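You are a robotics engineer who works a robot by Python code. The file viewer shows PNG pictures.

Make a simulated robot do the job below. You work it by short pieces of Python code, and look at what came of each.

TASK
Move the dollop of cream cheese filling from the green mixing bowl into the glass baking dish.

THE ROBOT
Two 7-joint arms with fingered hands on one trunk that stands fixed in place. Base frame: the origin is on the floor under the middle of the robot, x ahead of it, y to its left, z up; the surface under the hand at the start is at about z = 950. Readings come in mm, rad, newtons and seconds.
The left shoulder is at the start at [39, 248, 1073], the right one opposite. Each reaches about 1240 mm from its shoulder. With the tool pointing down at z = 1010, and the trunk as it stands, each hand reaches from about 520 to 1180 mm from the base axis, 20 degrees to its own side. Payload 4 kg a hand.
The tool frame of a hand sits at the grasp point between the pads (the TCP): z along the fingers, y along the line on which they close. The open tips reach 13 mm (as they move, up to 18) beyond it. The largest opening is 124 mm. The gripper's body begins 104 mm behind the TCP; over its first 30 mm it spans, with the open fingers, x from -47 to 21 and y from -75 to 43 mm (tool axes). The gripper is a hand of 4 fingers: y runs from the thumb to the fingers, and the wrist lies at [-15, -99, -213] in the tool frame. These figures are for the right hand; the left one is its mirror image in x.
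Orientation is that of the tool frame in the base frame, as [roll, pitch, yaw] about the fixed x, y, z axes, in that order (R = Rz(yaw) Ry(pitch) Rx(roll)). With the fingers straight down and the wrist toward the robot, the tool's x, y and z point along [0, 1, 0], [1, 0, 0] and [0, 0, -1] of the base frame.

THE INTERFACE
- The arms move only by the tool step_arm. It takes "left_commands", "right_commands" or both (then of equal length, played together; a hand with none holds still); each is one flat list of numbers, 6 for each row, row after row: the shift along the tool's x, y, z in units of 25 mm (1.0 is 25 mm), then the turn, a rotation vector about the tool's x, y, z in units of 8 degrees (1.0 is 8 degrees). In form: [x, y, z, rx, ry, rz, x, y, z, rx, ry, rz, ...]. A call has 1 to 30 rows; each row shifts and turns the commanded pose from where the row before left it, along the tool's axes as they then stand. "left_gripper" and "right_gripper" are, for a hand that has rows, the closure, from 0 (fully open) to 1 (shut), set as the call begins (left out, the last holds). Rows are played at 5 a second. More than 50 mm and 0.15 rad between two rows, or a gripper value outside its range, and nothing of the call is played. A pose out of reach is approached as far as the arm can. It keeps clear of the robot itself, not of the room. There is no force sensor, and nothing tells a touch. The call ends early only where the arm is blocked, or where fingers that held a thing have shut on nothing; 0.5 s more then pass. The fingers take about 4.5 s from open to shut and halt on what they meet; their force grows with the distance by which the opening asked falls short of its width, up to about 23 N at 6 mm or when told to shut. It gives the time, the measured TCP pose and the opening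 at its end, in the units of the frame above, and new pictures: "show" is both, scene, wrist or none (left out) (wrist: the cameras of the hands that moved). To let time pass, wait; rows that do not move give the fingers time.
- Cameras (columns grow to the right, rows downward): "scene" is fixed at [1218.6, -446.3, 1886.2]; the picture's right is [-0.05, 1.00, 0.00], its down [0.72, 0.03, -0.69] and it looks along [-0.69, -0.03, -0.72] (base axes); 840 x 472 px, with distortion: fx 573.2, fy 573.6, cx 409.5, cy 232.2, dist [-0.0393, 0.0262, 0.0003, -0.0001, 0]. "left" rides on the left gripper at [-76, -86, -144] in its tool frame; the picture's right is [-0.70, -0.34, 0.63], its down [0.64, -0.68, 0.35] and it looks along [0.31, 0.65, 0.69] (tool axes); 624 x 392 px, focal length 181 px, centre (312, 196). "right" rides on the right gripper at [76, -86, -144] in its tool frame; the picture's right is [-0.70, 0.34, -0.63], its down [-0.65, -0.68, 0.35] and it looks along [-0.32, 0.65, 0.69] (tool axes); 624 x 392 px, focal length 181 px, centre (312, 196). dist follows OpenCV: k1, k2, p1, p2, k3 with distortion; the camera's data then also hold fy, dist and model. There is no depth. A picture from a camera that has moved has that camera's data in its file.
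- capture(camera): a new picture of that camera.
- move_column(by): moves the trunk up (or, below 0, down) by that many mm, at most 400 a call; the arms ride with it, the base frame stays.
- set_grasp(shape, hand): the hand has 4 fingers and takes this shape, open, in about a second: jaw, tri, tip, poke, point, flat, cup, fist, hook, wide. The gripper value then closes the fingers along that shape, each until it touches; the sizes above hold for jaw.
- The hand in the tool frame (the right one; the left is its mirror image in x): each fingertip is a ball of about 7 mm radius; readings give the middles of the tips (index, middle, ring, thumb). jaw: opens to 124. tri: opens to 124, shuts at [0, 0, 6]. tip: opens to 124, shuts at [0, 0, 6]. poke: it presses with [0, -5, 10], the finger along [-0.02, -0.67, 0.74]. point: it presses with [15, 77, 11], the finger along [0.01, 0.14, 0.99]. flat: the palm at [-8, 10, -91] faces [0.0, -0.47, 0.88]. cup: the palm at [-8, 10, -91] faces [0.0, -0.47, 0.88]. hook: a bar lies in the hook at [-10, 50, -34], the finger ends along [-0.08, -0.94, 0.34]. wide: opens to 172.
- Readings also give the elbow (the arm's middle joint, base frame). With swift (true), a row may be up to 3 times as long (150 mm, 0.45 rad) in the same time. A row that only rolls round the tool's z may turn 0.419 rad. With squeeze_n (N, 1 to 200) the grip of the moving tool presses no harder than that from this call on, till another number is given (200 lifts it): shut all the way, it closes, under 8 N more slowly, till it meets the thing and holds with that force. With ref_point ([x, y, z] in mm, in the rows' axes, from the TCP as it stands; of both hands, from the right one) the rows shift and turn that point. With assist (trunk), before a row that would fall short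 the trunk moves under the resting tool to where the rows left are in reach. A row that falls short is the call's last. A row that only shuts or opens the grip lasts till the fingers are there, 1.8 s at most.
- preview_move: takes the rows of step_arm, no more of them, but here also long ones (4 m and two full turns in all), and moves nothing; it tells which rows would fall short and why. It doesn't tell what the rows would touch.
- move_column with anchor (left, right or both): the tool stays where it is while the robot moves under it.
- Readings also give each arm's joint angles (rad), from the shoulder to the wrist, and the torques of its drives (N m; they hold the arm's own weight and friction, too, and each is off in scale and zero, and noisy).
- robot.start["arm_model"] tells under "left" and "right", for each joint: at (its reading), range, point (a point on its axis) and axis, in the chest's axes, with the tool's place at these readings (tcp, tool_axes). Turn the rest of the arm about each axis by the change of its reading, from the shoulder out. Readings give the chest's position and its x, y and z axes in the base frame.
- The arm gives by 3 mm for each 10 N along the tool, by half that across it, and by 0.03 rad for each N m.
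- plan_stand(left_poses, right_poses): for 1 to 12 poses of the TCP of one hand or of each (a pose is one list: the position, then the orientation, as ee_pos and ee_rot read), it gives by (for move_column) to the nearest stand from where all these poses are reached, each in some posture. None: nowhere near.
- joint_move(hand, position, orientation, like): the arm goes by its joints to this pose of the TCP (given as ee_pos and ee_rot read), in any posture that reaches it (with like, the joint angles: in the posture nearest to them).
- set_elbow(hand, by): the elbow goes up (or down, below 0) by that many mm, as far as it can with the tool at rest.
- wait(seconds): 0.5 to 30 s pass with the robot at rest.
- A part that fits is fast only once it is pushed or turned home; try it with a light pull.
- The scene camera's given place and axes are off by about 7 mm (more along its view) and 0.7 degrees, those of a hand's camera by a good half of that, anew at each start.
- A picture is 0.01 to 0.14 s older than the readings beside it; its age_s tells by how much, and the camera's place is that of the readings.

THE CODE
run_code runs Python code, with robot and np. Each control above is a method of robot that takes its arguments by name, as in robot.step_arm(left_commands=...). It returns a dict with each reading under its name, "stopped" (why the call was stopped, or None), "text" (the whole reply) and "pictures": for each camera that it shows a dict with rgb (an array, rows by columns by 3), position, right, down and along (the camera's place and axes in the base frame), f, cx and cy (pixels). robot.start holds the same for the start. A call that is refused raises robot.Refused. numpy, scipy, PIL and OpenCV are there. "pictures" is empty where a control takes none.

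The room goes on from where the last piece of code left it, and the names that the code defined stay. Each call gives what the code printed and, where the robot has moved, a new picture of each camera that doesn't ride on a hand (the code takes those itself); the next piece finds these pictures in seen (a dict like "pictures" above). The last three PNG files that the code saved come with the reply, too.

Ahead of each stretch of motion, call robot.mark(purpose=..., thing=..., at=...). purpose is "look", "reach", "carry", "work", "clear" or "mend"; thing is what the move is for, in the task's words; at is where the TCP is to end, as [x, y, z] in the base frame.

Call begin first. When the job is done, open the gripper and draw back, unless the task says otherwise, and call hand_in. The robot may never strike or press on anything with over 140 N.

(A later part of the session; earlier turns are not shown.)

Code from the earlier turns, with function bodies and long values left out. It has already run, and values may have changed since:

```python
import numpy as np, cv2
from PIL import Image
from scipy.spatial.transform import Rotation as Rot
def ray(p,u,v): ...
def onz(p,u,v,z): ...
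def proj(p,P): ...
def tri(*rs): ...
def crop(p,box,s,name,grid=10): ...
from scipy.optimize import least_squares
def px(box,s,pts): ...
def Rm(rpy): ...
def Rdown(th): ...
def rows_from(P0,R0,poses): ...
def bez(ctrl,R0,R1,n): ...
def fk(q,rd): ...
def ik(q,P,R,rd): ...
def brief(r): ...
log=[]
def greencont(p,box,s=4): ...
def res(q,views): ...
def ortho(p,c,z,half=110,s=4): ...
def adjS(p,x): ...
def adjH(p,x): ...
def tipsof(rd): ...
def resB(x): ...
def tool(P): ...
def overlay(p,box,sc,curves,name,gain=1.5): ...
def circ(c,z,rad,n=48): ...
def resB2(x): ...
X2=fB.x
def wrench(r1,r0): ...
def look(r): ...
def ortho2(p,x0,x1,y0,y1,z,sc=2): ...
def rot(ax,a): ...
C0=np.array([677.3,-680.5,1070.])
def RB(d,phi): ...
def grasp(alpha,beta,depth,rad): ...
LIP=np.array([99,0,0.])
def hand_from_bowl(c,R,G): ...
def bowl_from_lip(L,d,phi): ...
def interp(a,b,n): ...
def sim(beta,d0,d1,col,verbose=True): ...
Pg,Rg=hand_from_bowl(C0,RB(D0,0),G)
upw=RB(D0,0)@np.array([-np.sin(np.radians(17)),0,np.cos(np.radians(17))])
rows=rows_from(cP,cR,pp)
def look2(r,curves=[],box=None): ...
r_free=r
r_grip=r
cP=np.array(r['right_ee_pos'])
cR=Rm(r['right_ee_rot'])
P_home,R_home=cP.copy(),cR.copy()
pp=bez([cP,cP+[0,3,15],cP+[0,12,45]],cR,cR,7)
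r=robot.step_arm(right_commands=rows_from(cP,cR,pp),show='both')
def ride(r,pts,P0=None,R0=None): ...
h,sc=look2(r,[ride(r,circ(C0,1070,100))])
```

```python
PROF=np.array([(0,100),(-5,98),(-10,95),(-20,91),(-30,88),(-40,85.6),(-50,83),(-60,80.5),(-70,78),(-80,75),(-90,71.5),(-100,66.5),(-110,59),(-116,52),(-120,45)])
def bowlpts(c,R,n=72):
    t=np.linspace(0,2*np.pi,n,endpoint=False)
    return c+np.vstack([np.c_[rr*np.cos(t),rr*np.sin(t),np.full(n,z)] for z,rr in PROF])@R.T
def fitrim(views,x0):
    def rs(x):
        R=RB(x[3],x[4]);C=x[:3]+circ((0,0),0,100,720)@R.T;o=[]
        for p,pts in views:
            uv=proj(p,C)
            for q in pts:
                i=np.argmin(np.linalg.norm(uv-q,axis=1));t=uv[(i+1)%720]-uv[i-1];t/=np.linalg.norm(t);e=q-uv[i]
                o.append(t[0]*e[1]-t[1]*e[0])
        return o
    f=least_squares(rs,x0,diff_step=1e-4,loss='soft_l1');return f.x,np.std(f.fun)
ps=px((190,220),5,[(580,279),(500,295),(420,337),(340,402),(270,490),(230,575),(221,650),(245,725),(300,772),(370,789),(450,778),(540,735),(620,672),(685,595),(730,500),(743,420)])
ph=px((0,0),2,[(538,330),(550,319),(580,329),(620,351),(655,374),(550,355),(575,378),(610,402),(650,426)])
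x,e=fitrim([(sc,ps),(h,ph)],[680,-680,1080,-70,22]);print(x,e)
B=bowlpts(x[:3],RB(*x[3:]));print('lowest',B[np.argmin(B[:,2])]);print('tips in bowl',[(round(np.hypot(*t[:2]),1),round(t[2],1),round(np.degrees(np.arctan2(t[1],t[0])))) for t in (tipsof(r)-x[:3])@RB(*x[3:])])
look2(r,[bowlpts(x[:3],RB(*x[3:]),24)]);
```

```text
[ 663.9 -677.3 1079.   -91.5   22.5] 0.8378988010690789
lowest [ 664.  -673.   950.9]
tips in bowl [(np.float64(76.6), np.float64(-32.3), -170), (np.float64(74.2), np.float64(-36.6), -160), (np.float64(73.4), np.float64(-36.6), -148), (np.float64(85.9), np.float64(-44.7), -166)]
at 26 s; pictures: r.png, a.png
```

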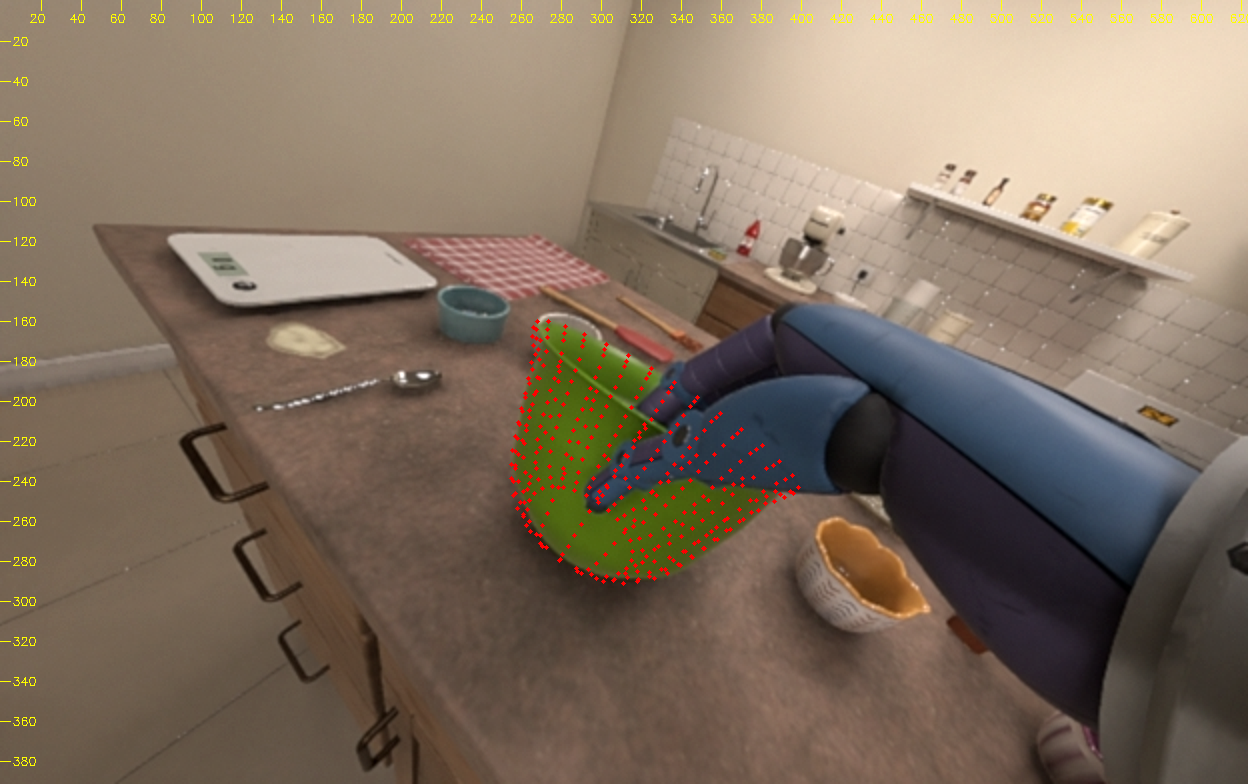

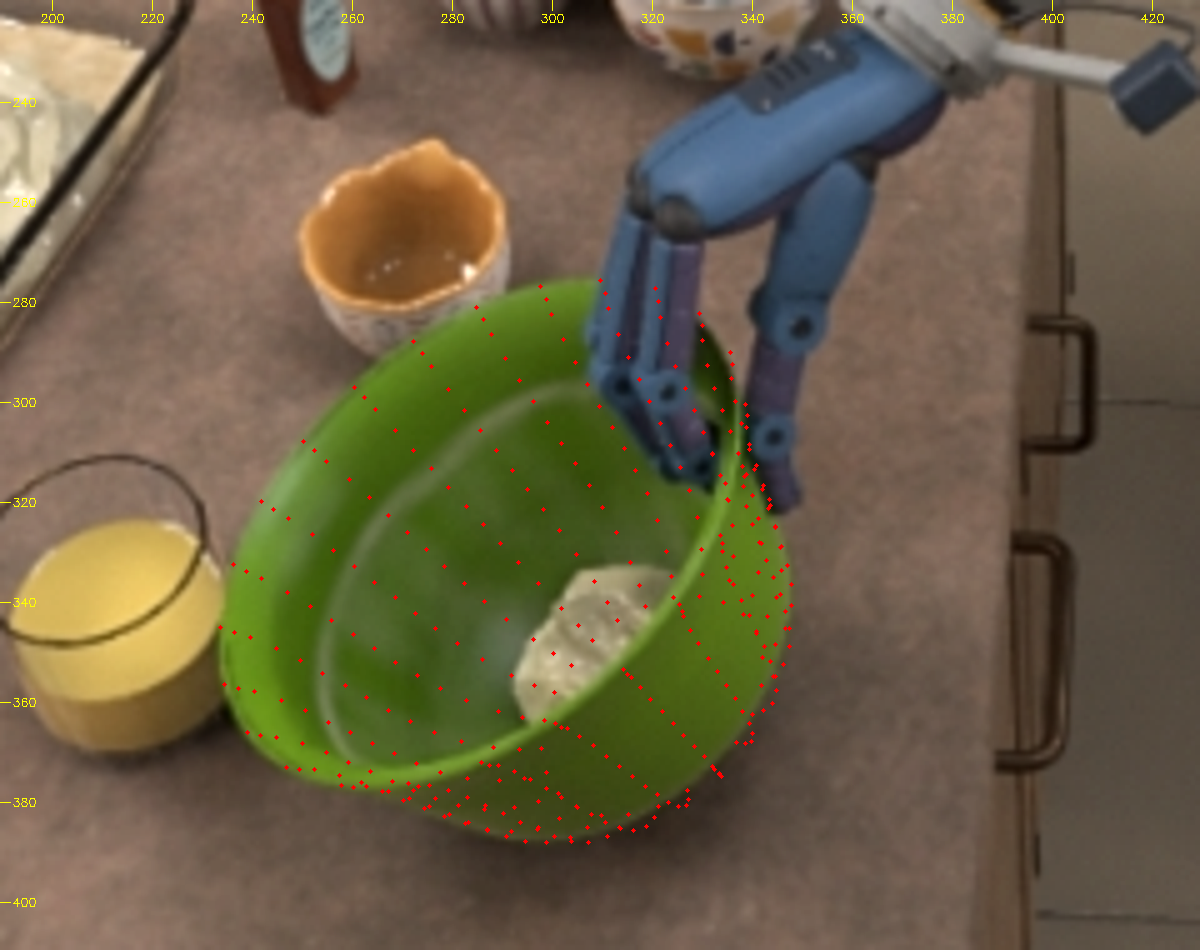

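```python
x_prev,r_prev=x,r
cP=np.array(r['right_ee_pos']);cR=Rm(r['right_ee_rot'])
robot.mark(purpose='carry',thing='green mixing bowl',at=[float(v) for v in cP+[0,0,50]])
pp=bez([cP,cP+[0,0,50]],cR,cR,6)
r=robot.step_arm(right_commands=rows_from(cP,cR,pp),show='both');brief(r)
log.append(r)
h,sc=look2(r,[ride(r,x[:3]+circ((0,0),0,100)@RB(*x[3:]).T,cP,cR)]);print(wrench(r,r_free))
```

```text
{'stopped': None, 'clock': 27.5, 'right_ee_pos': [645.8, -589.2, 1128.3], 'right_ee_rot': [2.811, -0.468, 0.501], 'right_opening': 3.0, 'right_fingertips': [[3.7, 7.6, 4.5], [-9.3, 4.9, 3.9], [-25.7, 4.6, -1.3], [-0.9, -8.9, 7.1]], 'right_elbow': [96.0, -764.9, 1202.6], 'right_joint angles': [1.136, 1.471, -0.953, 2.185, 0.579, -1.567, 1.939], 'right_joint torques': [17.35, 19.55, 17.79, 0.14, -2.37, 0.32, 0.16], 'chest position': [-19.3, -4.2, 1218.2]}
[6.1 0.6 2.7]
at 27 s; pictures: scene, r.png, a.png
```

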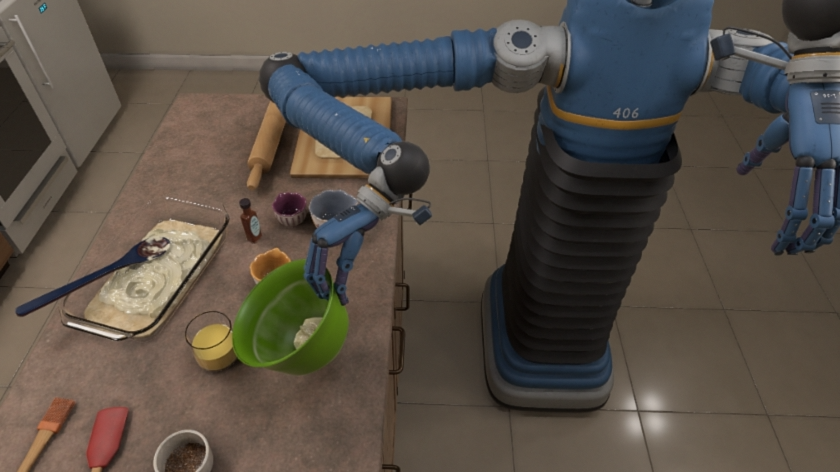

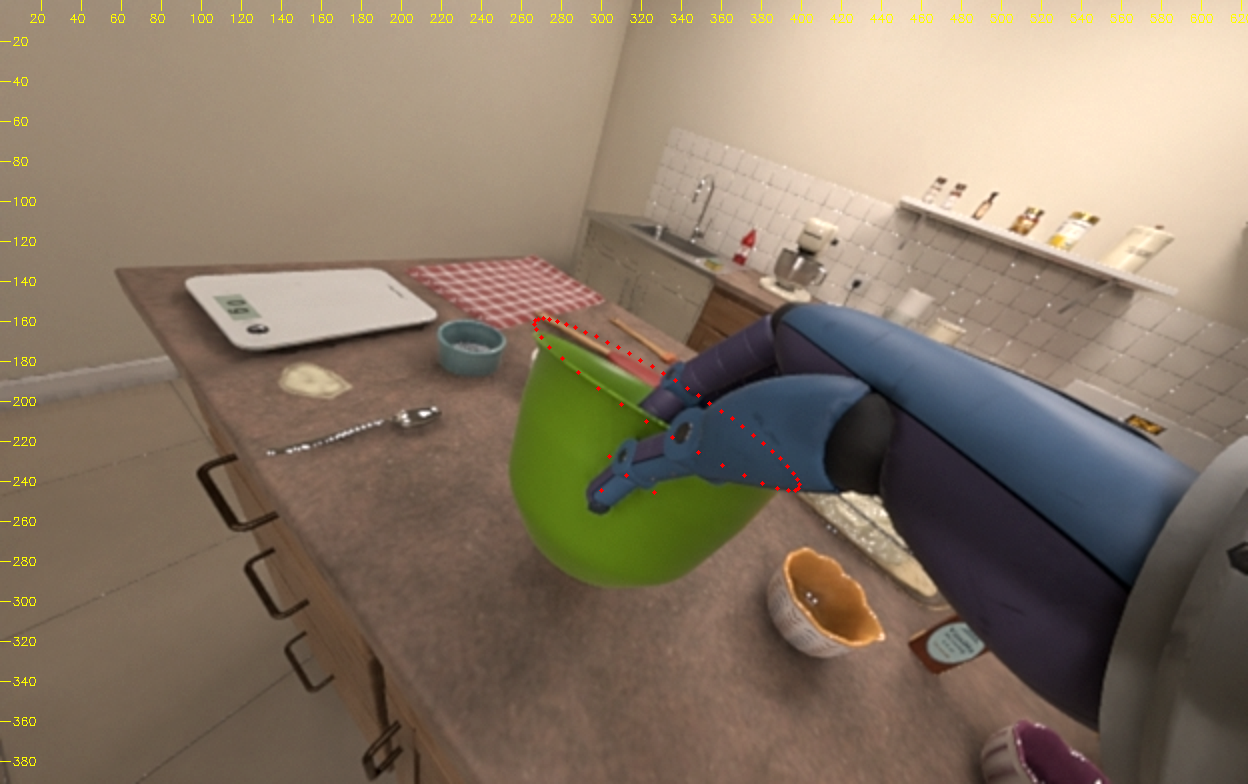

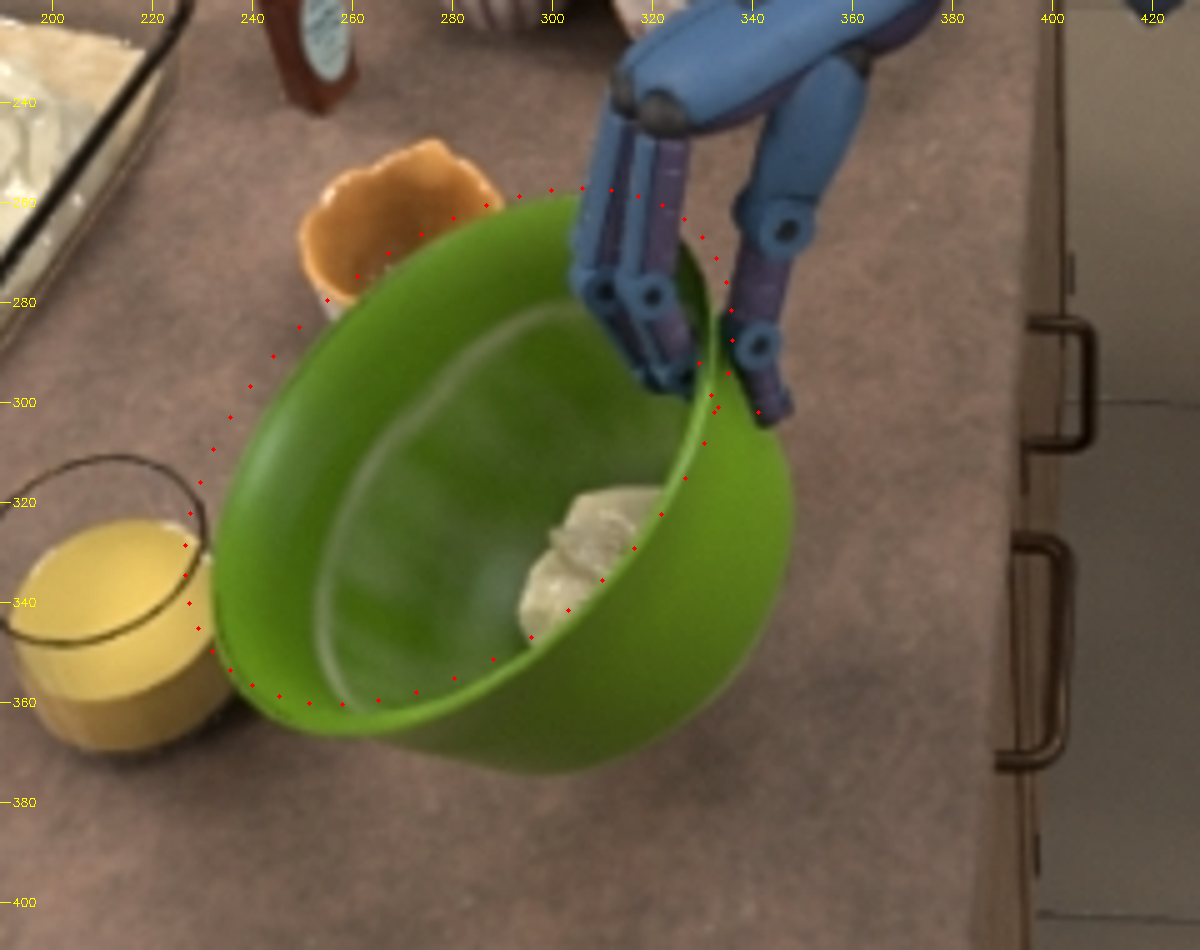

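```python
ps=px((190,220),5,[(570,196),(500,209),(420,250),(340,320),(270,405),(225,500),(212,590),(225,670),(270,720),(340,737),(420,727),(510,685),(590,615),(660,520),(705,420),(720,330)])
ph=px((0,0),2,[(536,339),(545,334),(580,347),(620,367),(652,386),(555,362),(580,382),(615,403),(650,423)])
x,e=fitrim([(sc,ps),(h,ph)],[670,-680,1120,-90,28]);print(x,e)
def report(x,r):
    B=bowlpts(x[:3],RB(*x[3:]));print('lowest',B[np.argmin(B[:,2])],'lip',x[:3]+RB(*x[3:])@LIP);print('tips in bowl',[(float(round(np.hypot(*t[:2]),1)),float(round(t[2],1)),round(np.degrees(np.arctan2(t[1],t[0])))) for t in (tipsof(r)-x[:3])@RB(*x[3:])])
report(x,r)
c1=robot.capture(camera='right')['pictures']['right'];c2=robot.capture(camera='scene')['pictures']['scene']
overlay(adjS(c2,X2[:6]),(190,220,430,410),5,[x[:3]+circ((0,0),0,100)@RB(*x[3:]).T],'a.png',1.2)
box=(240,150,400,310)
Image.fromarray(np.hstack([crop(p,box,5,None,grid=20) for p in (h,c1)])).save('r.png')
```

```text
[ 666.5 -677.3 1119.5  -84.8   26.5] 0.7290659497142301
lowest [ 665.3 -664.1  992. ] lip [ 674.5 -765.5 1075.3]
tips in bowl [(78.7, -29.2, -176), (75.9, -33.8, -167), (75.8, -34.4, -154), (87.2, -43.3, -172)]
at 27 s; pictures: a.png, r.png
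```

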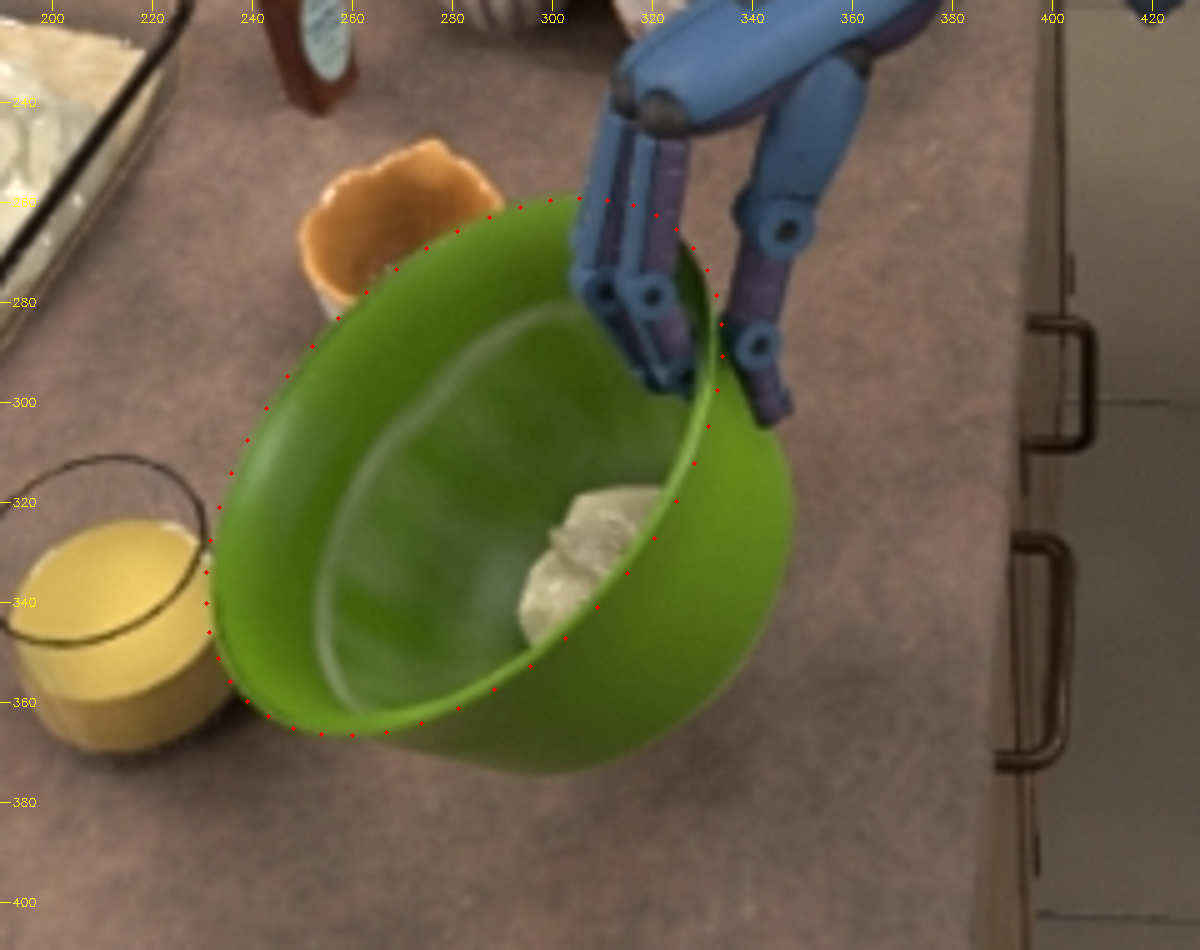

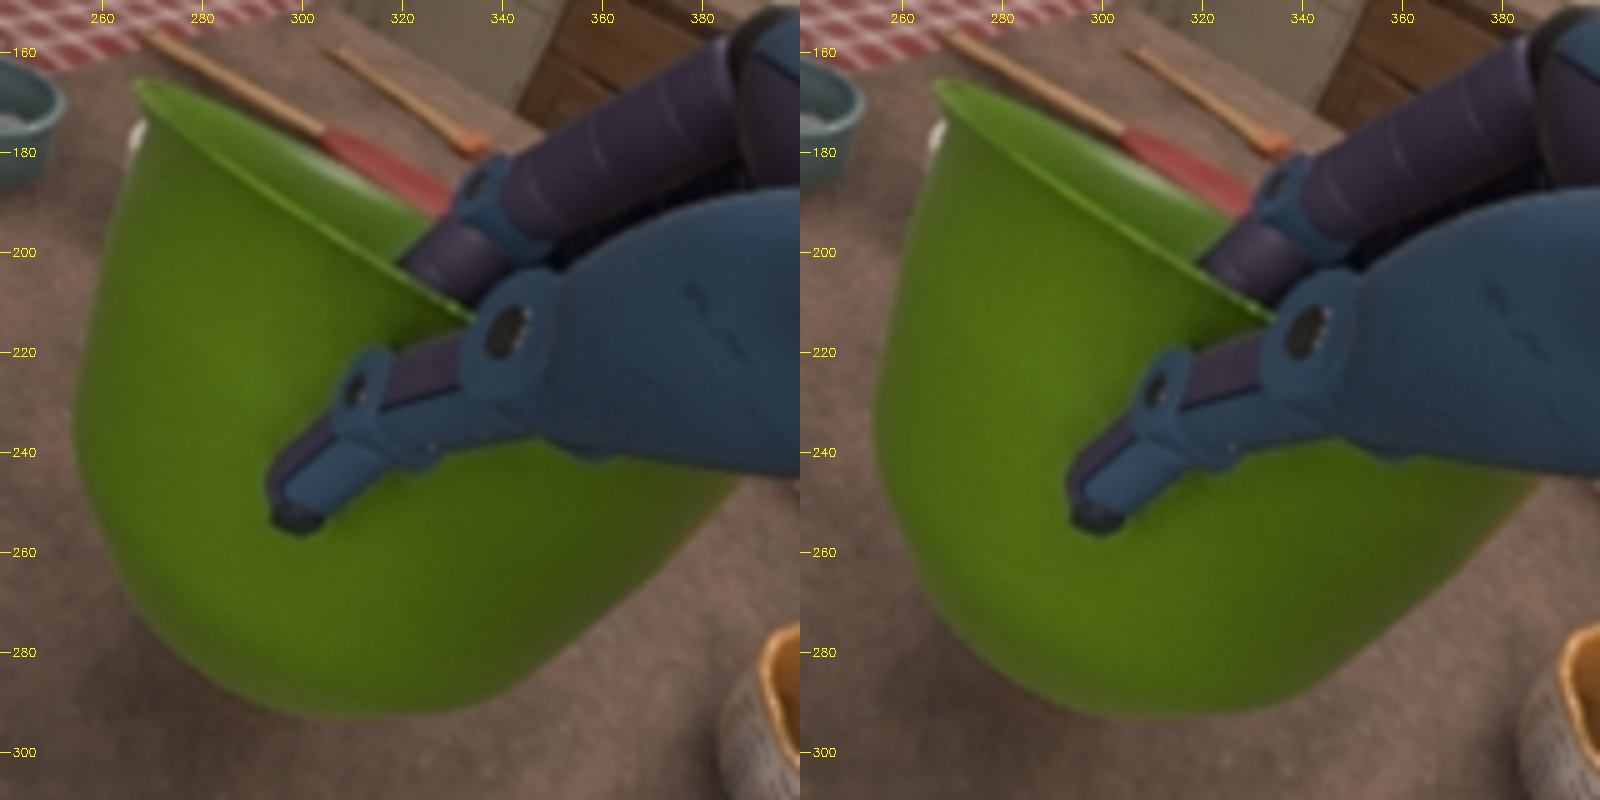

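```python
def grip_from(x,r):
    R=RB(*x[3:]);t=((tipsof(r)[[0,1,3,3]]-x[:3])@R).mean(0);az=np.degrees(np.arctan2(t[1],t[0]))
    R=R@rot('z',az+180)
    return (R.T@(np.array(r['right_ee_pos'])-x[:3]),R.T@Rm(r['right_ee_rot']))
G2=grip_from(x,r)
def bowl_of(P,R,G):
    Rb=R@G[1].T;return P-Rb@G[0],Rb
OBS={'glass':(655,-823,42,1042),'cup':(480,-755,50,1014),'bottle':(354,-827,22,1062)}
def clear(P,R,G):
    B=bowlpts(*bowl_of(P,R,G));o={}
    for n,(a,b,rad,top) in OBS.items():
        dh=np.maximum(np.hypot(B[:,0]-a,B[:,1]-b)-rad,0);dv=np.maximum(B[:,2]-top,0);o[n]=round(np.hypot(dh,dv).min())
    o['low']=round(B[:,2].min());return o
cP=np.array(r['right_ee_pos']);cR=Rm(r['right_ee_rot']);P_up,R_up=cP.copy(),cR.copy()
D1=-135
Pe,Re=hand_from_bowl(*bowl_from_lip([535,-1003,1095],D1,66),G2);print(Pe)
pp=bez([cP,cP+[0,0,130],[Pe[0]+10,Pe[1]+200,Pe[2]+5],Pe],cR,Re,20)
q=np.array(r['right_joint angles'])
for P,R in pp:
    q=ik(q,P,R,r);Rb=bowl_of(P,R,G2)[1];print(P,clear(P,R,G2),round(np.degrees(np.arccos(Rb[2,2]))),fk(q,r)[2][3],np.round(q,2).tolist())
more=[hand_from_bowl(*bowl_from_lip([540,-998,z],D1,phi),G2) for phi,z in((80,1060),(100,1045),(120,1040),(140,1045),(160,1060),(175,1080))]
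for P,R in more:
    q=ik(q,P,R,r);print(P,clear(P,R,G2),fk(q,r)[2][3],fk(q,r)[2][5],np.round(q,2).tolist())
print(robot.preview_move(right_commands=rows_from(cP,cR,pp+more))['text'])
```

```text
[ 608.2 -928.8 1250.1]
[ 645.8 -589.2 1131.3] {'glass': 37, 'cup': 91, 'bottle': 229, 'low': 995} 27 [ 100.6 -762.9 1199.4] [1.14, 1.47, -0.95, 2.17, 0.58, -1.56, 1.94]
[ 645.7 -589.6 1139.7] {'glass': 42, 'cup': 93, 'bottle': 229, 'low': 1002} 28 [ 104.1 -762.3 1199.2] [1.15, 1.46, -0.94, 2.16, 0.6, -1.59, 1.94]
[ 645.4 -591.1 1153. ] {'glass': 49, 'cup': 96, 'bottle': 228, 'low': 1014} 29 [ 109.1 -761.4 1199.1] [1.17, 1.45, -0.93, 2.15, 0.62, -1.62, 1.95]
[ 644.7 -595.3 1170.1] {'glass': 56, 'cup': 101, 'bottle': 227, 'low': 1029} 31 [ 114.5 -760.4 1199.8] [1.19, 1.44, -0.91, 2.14, 0.65, -1.67, 1.96]
[ 643.1 -604.1 1189.4] {'glass': 62, 'cup': 105, 'bottle': 223, 'low': 1045} 33 [ 118.4 -759.7 1201.6] [1.21, 1.43, -0.89, 2.11, 0.69, -1.71, 1.97]
[ 640.4 -619.4 1208.2] {'glass': 65, 'cup': 107, 'bottle': 217, 'low': 1061} 35 [ 118.7 -759.8 1204.6] [1.24, 1.43, -0.86, 2.08, 0.72, -1.74, 1.99]
[ 637.  -640.9 1223.7] {'glass': 63, 'cup': 107, 'bottle': 208, 'low': 1074} 38 [ 115.1 -760.6 1208.2] [1.25, 1.44, -0.84, 2.04, 0.76, -1.77, 2.0]
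[ 633.1 -667.  1234.9] {'glass': 58, 'cup': 106, 'bottle': 197, 'low': 1083} 41 [ 108.8 -761.8 1211.9] [1.26, 1.45, -0.83, 2.0, 0.79, -1.78, 2.03]
[ 629.2 -695.7 1242.4] {'glass': 53, 'cup': 104, 'bottle': 185, 'low': 1087} 44 [ 101.8 -763.1 1215.1] [1.27, 1.46, -0.82, 1.94, 0.82, -1.79, 2.05]
[ 625.4 -725.6 1247.2] {'glass': 50, 'cup': 103, 'bottle': 175, 'low': 1090} 47 [  95.3 -764.1 1217.8] [1.27, 1.48, -0.81, 1.89, 0.85, -1.79, 2.08]
[ 621.9 -755.8 1249.9] {'glass': 48, 'cup': 103, 'bottle': 166, 'low': 1090} 50 [  90.4 -764.8 1219.8] [1.27, 1.49, -0.8, 1.83, 0.88, -1.79, 2.1]
[ 618.8 -785.5 1251.3] {'glass': 48, 'cup': 104, 'bottle': 160, 'low': 1090} 53 [  87.6 -765.2 1221.1] [1.28, 1.49, -0.79, 1.77, 0.9, -1.79, 2.12]
[ 616.2 -814.1 1251.8] {'glass': 47, 'cup': 108, 'bottle': 156, 'low': 1089} 56 [  87.  -765.3 1221.7] [1.28, 1.49, -0.79, 1.71, 0.92, -1.8, 2.14]
[ 613.9 -840.8 1251.8] {'glass': 47, 'cup': 114, 'bottle': 154, 'low': 1088} 58 [  88.5 -765.1 1221.6] [1.28, 1.49, -0.78, 1.64, 0.93, -1.8, 2.16]
[ 612.1 -865.2 1251.5] {'glass': 51, 'cup': 121, 'bottle': 155, 'low': 1086} 60 [  91.7 -764.6 1221.2] [1.29, 1.48, -0.78, 1.58, 0.94, -1.8, 2.17]
[ 610.6 -886.4 1251.1] {'glass': 55, 'cup': 128, 'bottle': 157, 'low': 1085} 62 [  96.1 -764.  1220.4] [1.29, 1.47, -0.77, 1.52, 0.95, -1.81, 2.18]
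[ 609.5 -904.1 1250.7] {'glass': 60, 'cup': 135, 'bottle': 160, 'low': 1085} 64 [ 101.  -763.2 1219.7] [1.3, 1.46, -0.77, 1.47, 0.95, -1.82, 2.18]
[ 608.8 -917.4 1250.4] {'glass': 65, 'cup': 141, 'bottle': 162, 'low': 1084} 65 [ 105.4 -762.5 1219.1] [1.31, 1.45, -0.76, 1.43, 0.95, -1.82, 2.18]
[ 608.3 -925.9 1250.2] {'glass': 69, 'cup': 145, 'bottle': 164, 'low': 1084} 66 [ 108.5 -761.9 1218.7] [1.31, 1.45, -0.76, 1.41, 0.95, -1.82, 2.19]
[ 608.2 -928.8 1250.1] {'glass': 70, 'cup': 146, 'bottle': 165, 'low': 1084} 66 [ 109.7 -761.7 1218.5] [1.32, 1.44, -0.76, 1.4, 0.95, -1.83, 2.19]
[ 584.5 -952.6 1235.7] {'glass': 64, 'cup': 139, 'bottle': 151, 'low': 1059} [  45.6 -769.1 1234.8] [ 465.6 -897.8 1431.7] [1.23, 1.58, -0.77, 1.38, 1.24, -1.61, 2.26]
[ 539.3 -997.8 1231.8] {'glass': 91, 'cup': 150, 'bottle': 144, 'low': 1044} [ -28.3 -766.8 1259.1] [ 375.  -988.5 1400.5] [1.23, 1.73, -0.91, 1.29, 1.68, -1.32, 2.19]
[  494.1 -1042.9  1215.4] {'glass': 123, 'cup': 161, 'bottle': 142, 'low': 1039} [ -67.9 -762.  1256.9] [  293.7 -1069.8  1336.5] [1.32, 1.81, -1.15, 1.17, 2.15, -1.15, 1.99]
[  454.4 -1082.6  1187.9] {'glass': 155, 'cup': 166, 'bottle': 143, 'low': 1044} [ -76.1 -761.8 1233.7] [  231.6 -1131.9  1246.7] [1.48, 1.82, -1.44, 1.02, 2.63, -1.14, 1.76]
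[  425.  -1112.   1153.1] {'glass': 166, 'cup': 171, 'bottle': 146, 'low': 1060} [ -59.7 -764.6 1206.6] [  196.2 -1167.3  1142.6] [1.64, 1.79, -1.79, 0.86, 3.13, -1.23, 1.57]
[  411.8 -1125.2  1128. ] {'glass': 169, 'cup': 177, 'bottle': 147, 'low': 1080} [ -35.2 -767.  1191.2] [  189.8 -1173.7  1065.8] [1.75, 1.74, -2.11, 0.78, 3.55, -1.35, 1.47]
every row is in reach
right fingertips at the last pose, as now bent (base frame): [[420.0, -1125.0, 1127.0], [413.0, -1114.0, 1131.0], [404.0, -1099.0, 1132.0], [410.0, -1126.0, 1141.0]]
at 27 s; pictures: scene
```

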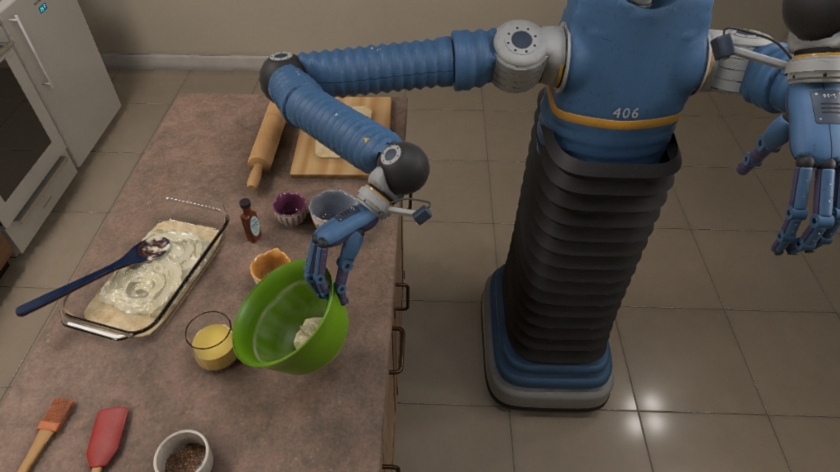

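```python
robot.mark(purpose='carry',thing='green mixing bowl with the dollop',at=[float(v) for v in Pe])
r=robot.step_arm(right_commands=rows_from(cP,cR,pp),show='both');brief(r)
log.append(r)
def pose(r): return np.array(r['right_ee_pos']),Rm(r['right_ee_rot'])
def rimof(r,G):
    c,R=bowl_of(*pose(r),G);return c+circ((0,0),0,100)@R.T
BX=(0,130,280,360)
h,sc=look2(r,[rimof(r,G2)],BX)
```

```text
{'stopped': None, 'clock': 31.9, 'right_ee_pos': [607.0, -928.0, 1249.8], 'right_ee_rot': [-2.692, -0.489, -0.852], 'right_opening': 0.9, 'right_fingertips': [[8.0, 6.9, 4.6], [-8.5, 5.1, 4.8], [-26.2, 6.2, 0.3], [-0.1, -8.2, 7.0]], 'right_elbow': [99.9, -762.0, 1226.0], 'right_joint angles': [1.358, 1.461, -0.805, 1.422, 0.955, -1.829, 2.197], 'right_joint torques': [17.96, 14.17, 16.64, 4.06, -1.12, 0.59, 0.09], 'chest position': [-20.6, -5.9, 1218.5]}
at 32 s; pictures: scene, r.png, a.png
```

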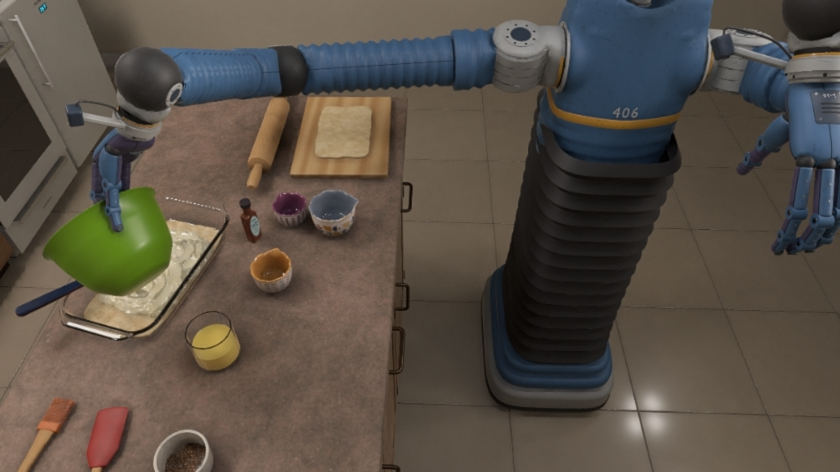

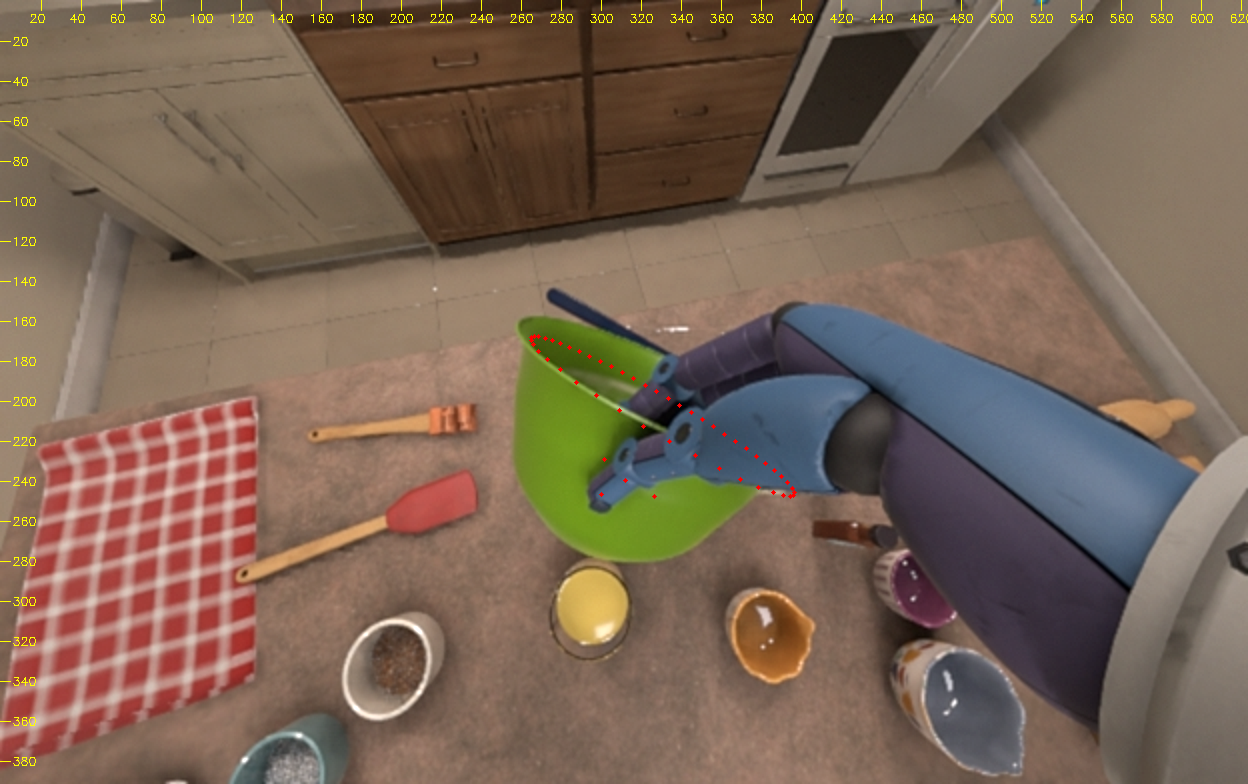

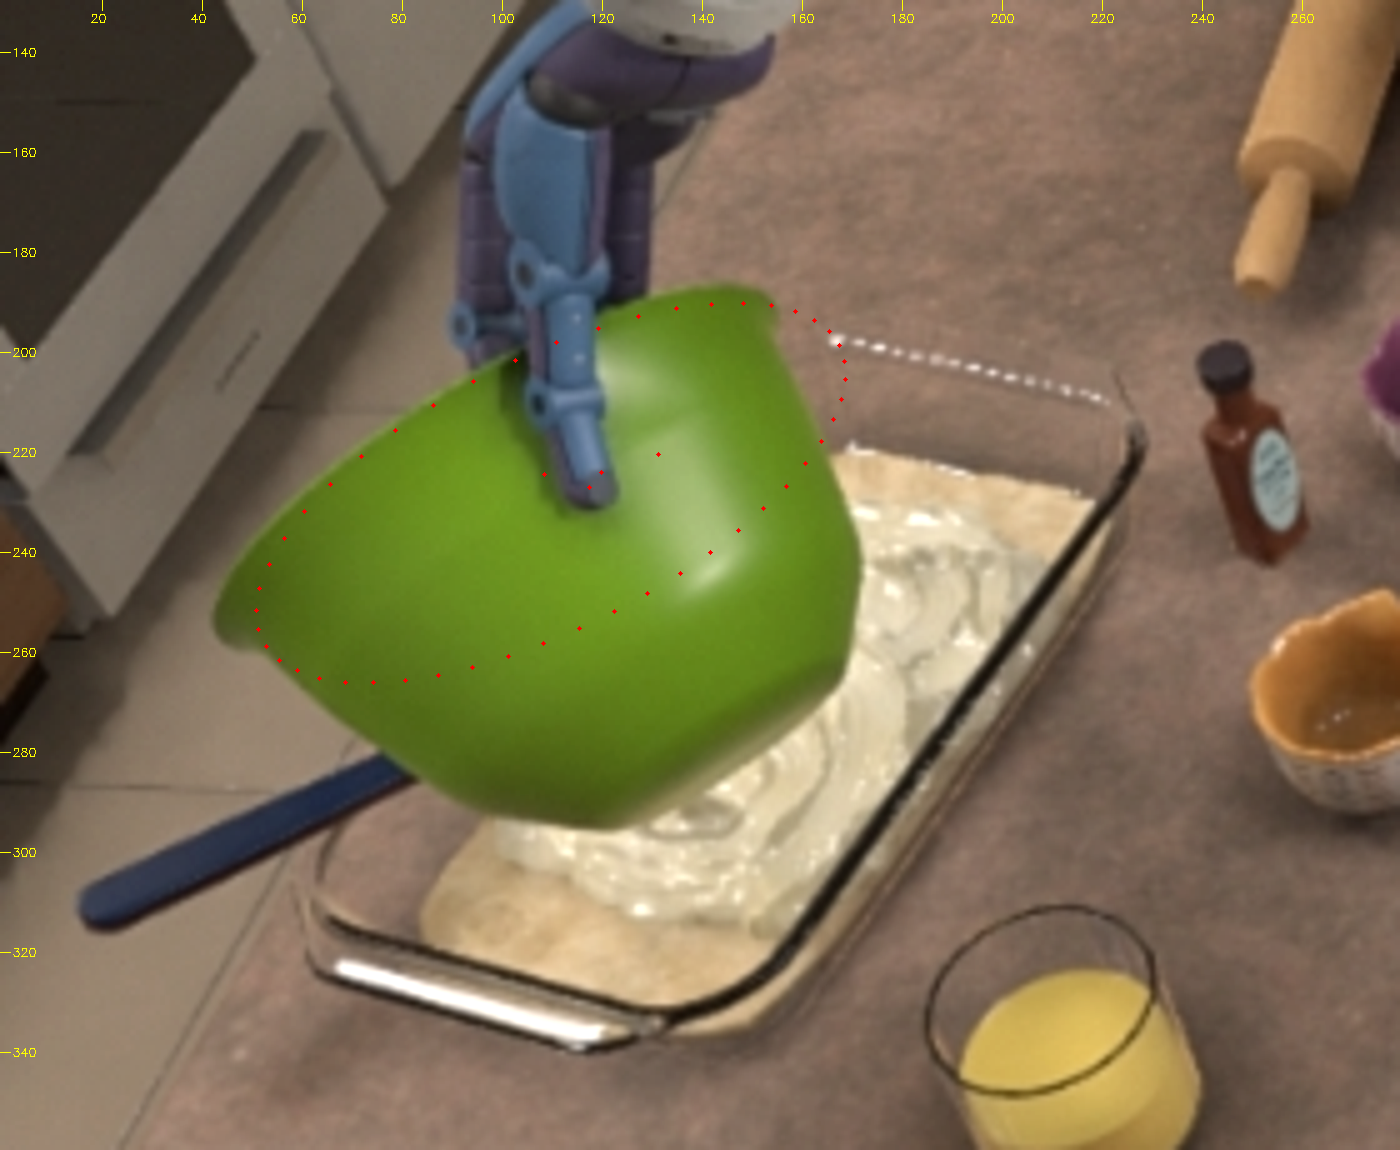

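```python
def gcont(p,box,thr=0.33,n=70):
    s=3;a=crop(p,box,s,None,grid=0).astype(float)
    g=(a[...,1]-0.5*(a[...,0]+a[...,2]))/(a.sum(2)/3+5)
    m=((g>thr)&(a[...,1]>a[...,0]*1.04)).astype(np.uint8)
    m=cv2.morphologyEx(m,cv2.MORPH_OPEN,np.ones((3,3),np.uint8))
    hand=cv2.dilate((a[...,2]>a[...,1]*1.0+2).astype(np.uint8),np.ones((15,15),np.uint8))
    cs,_=cv2.findContours(m,cv2.RETR_EXTERNAL,cv2.CHAIN_APPROX_NONE)
    c=max(cs,key=cv2.contourArea)[:,0];c=c[(hand[c[:,1],c[:,0]]==0)&(c[:,0]>2)];c=c[::max(1,len(c)//n)]
    return np.c_[box[0]+(c[:,0]+.5)/s-.5,box[1]+(c[:,1]+.5)/s-.5]
def fitsil(r,x0,bs=(0,130,400,420)):
    h=adjH(r['pictures']['right'],X2[6:12]);sc=adjS(r['pictures']['scene'],X2[:6])
    views=[(sc,gcont(sc,bs)),(h,gcont(h,(220,110,430,320),n=45))];th=tipsof(r)[3]
    def rs(x):
        R=RB(*x[3:]);B=bowlpts(x[:3],R,48);o=[]
        for p,pts in views:
            uv=proj(p,B).astype(np.float32)
            hulls=[cv2.convexHull(uv[:48*3]),cv2.convexHull(uv[48*2:48*5]),cv2.convexHull(uv[48*4:])]
            o+=[max(cv2.pointPolygonTest(H,(float(u),float(v)),True) for H in hulls) for u,v in pts]
        return np.array(o)
    def jac(x): return np.array([(rs(x+d)-rs(x-d))/0.4 for d in np.eye(5)*0.2]).T
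    f=least_squares(rs,x0,jac=jac,loss='soft_l1',max_nfev=60);f=least_squares(rs,f.x,jac=jac,loss='cauchy',max_nfev=40)
    return f.x,np.median(np.abs(f.fun))
def xguess(r,G):
    c,R=bowl_of(*pose(r),G);n=R[:,2];return np.r_[c,np.degrees(np.arctan2(n[1],n[0])),np.degrees(np.arccos(n[2]))]
print(fitsil(log[-2],x))
x,e=fitsil(r,xguess(r,G2));print(x,e);report(x,r)
look2(r,[bowlpts(x[:3],RB(*x[3:]),24)],BX);
```

```text
(array([ 665.2, -681.7, 1121.4,  -84.5,   31.5]), np.float64(0.8012129942497231))
[ 559.7 -991.8 1205.9 -127.7   51.5] 0.900356168222135
lowest [ 589.9 -952.7 1091.3] lip [  522.1 -1040.6  1128.4]
tips in bowl [(78.3, -31.6, 174), (75.4, -39.6, -175), (75.3, -43.2, -161), (88.1, -44.2, 179)]
at 32 s; pictures: r.png, a.png
```

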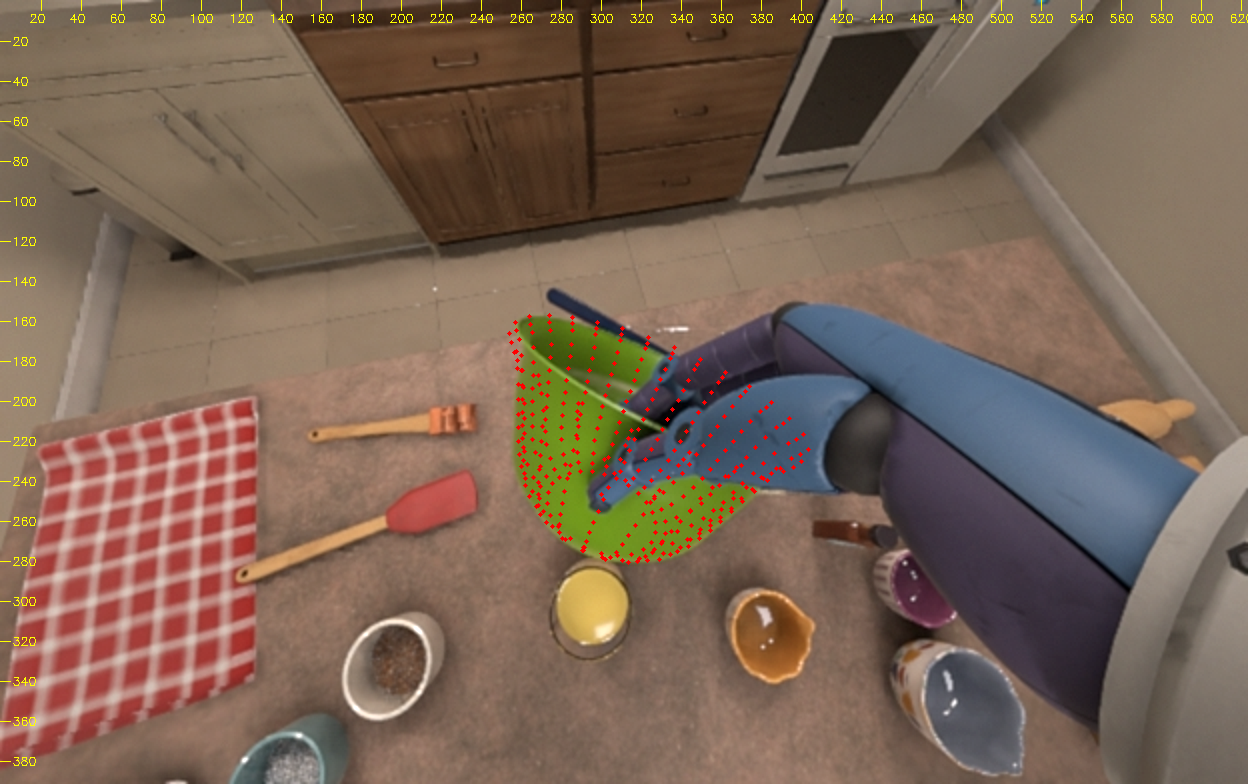

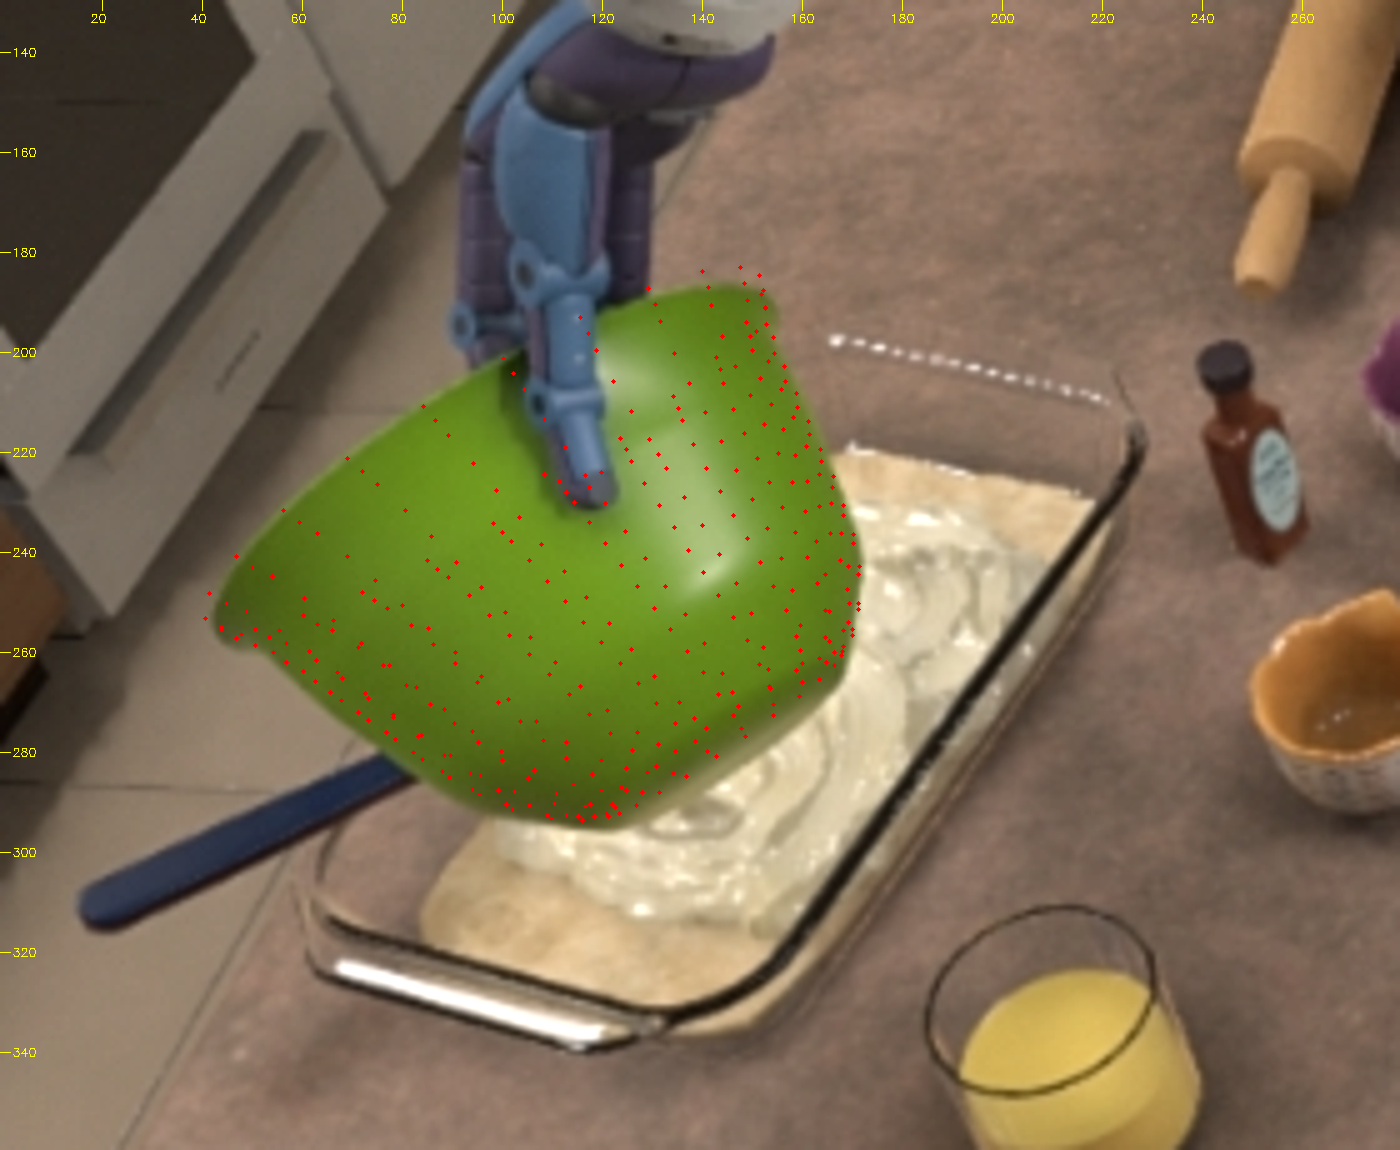

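```python
G3=grip_from(x,r);Gt=grip_from(np.r_[C0,0,0],r_grip)
print('to thumb stop',np.degrees(Rot.from_matrix(Gt[1]@G3[1].T).as_rotvec()),Gt[0],G3[0])
def lagged(G,a):
    piv=G[0]+G[1]@[0,0,6];Q=rot('y',a);return piv+Q@(G[0]-piv),Q@G[1]
G4=lagged(G3,13)
cP,cR=pose(r)
Pe,Re=hand_from_bowl(*bowl_from_lip([538,-1000,1048],-135,88),G4);print(Pe)
pp=bez([cP,Pe],cR,Re,13)
for P,R in pp[::3]: print(P,clear(P,R,G3),clear(P,R,lagged(G3,22)))
robot.mark(purpose='work',thing='pour the dollop into the glass baking dish',at=[float(v) for v in Pe])
r=robot.step_arm(right_commands=rows_from(cP,cR,pp),show='both');brief(r);log.append(r)
x,e=fitsil(r,xguess(r,G4));print(x,e);report(x,r)
h,sc=look2(r,[x[:3]+circ((0,0),0,100)@RB(*x[3:]).T],BX)
```

```text
to thumb stop [-1.1 10.9 -5.2] [-86.1  -1.  -34.9] [-83.7  -2.8 -34.8]
[ 564.8 -969.3 1228.3]
[ 606.3 -928.7 1249.4] {'glass': 98, 'cup': 157, 'bottle': 187, 'low': 1090} {'glass': 129, 'cup': 179, 'bottle': 194, 'low': 1111}
[ 597.5 -937.3 1245. ] {'glass': 84, 'cup': 150, 'bottle': 173, 'low': 1082} {'glass': 122, 'cup': 168, 'bottle': 186, 'low': 1096}
[ 583.5 -951.  1237.8] {'glass': 70, 'cup': 142, 'bottle': 156, 'low': 1064} {'glass': 105, 'cup': 154, 'bottle': 173, 'low': 1078}
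[ 570.5 -963.7 1231.2] {'glass': 65, 'cup': 139, 'bottle': 148, 'low': 1045} {'glass': 88, 'cup': 146, 'bottle': 155, 'low': 1068}
[ 564.8 -969.3 1228.3] {'glass': 65, 'cup': 134, 'bottle': 147, 'low': 1041} {'glass': 83, 'cup': 143, 'bottle': 149, 'low': 1056}
{'stopped': None, 'clock': 35.1, 'right_ee_pos': [565.0, -969.8, 1229.9], 'right_ee_rot': [-1.822, -0.184, -1.29], 'right_opening': 1.7, 'right_fingertips': [[9.7, 7.0, 5.1], [-8.5, 5.1, 4.8], [-24.8, 7.0, -0.4], [0.0, -8.6, 6.5]], 'right_elbow': [-45.9, -768.1, 1255.5], 'right_joint angles': [1.295, 1.759, -1.018, 1.36, 1.866, -1.199, 2.391], 'right_joint torques': [7.75, 19.92, 18.65, 0.38, 0.58, 1.15, 0.06], 'chest position': [-21.2, -5.5, 1217.8]}
[ 550.7 -988.4 1134.8 -136.3  102.8] 1.0186491192230518
lowest [ 566.7 -973.  1037.3] lip [ 566.6 -973.2 1038.3]
tips in bowl [(82.4, -40.1, 175), (79.2, -48.2, -174), (78.8, -49.9, -161), (92.2, -53.0, -180)]
at 35 s; pictures: scene, r.png, a.png
```

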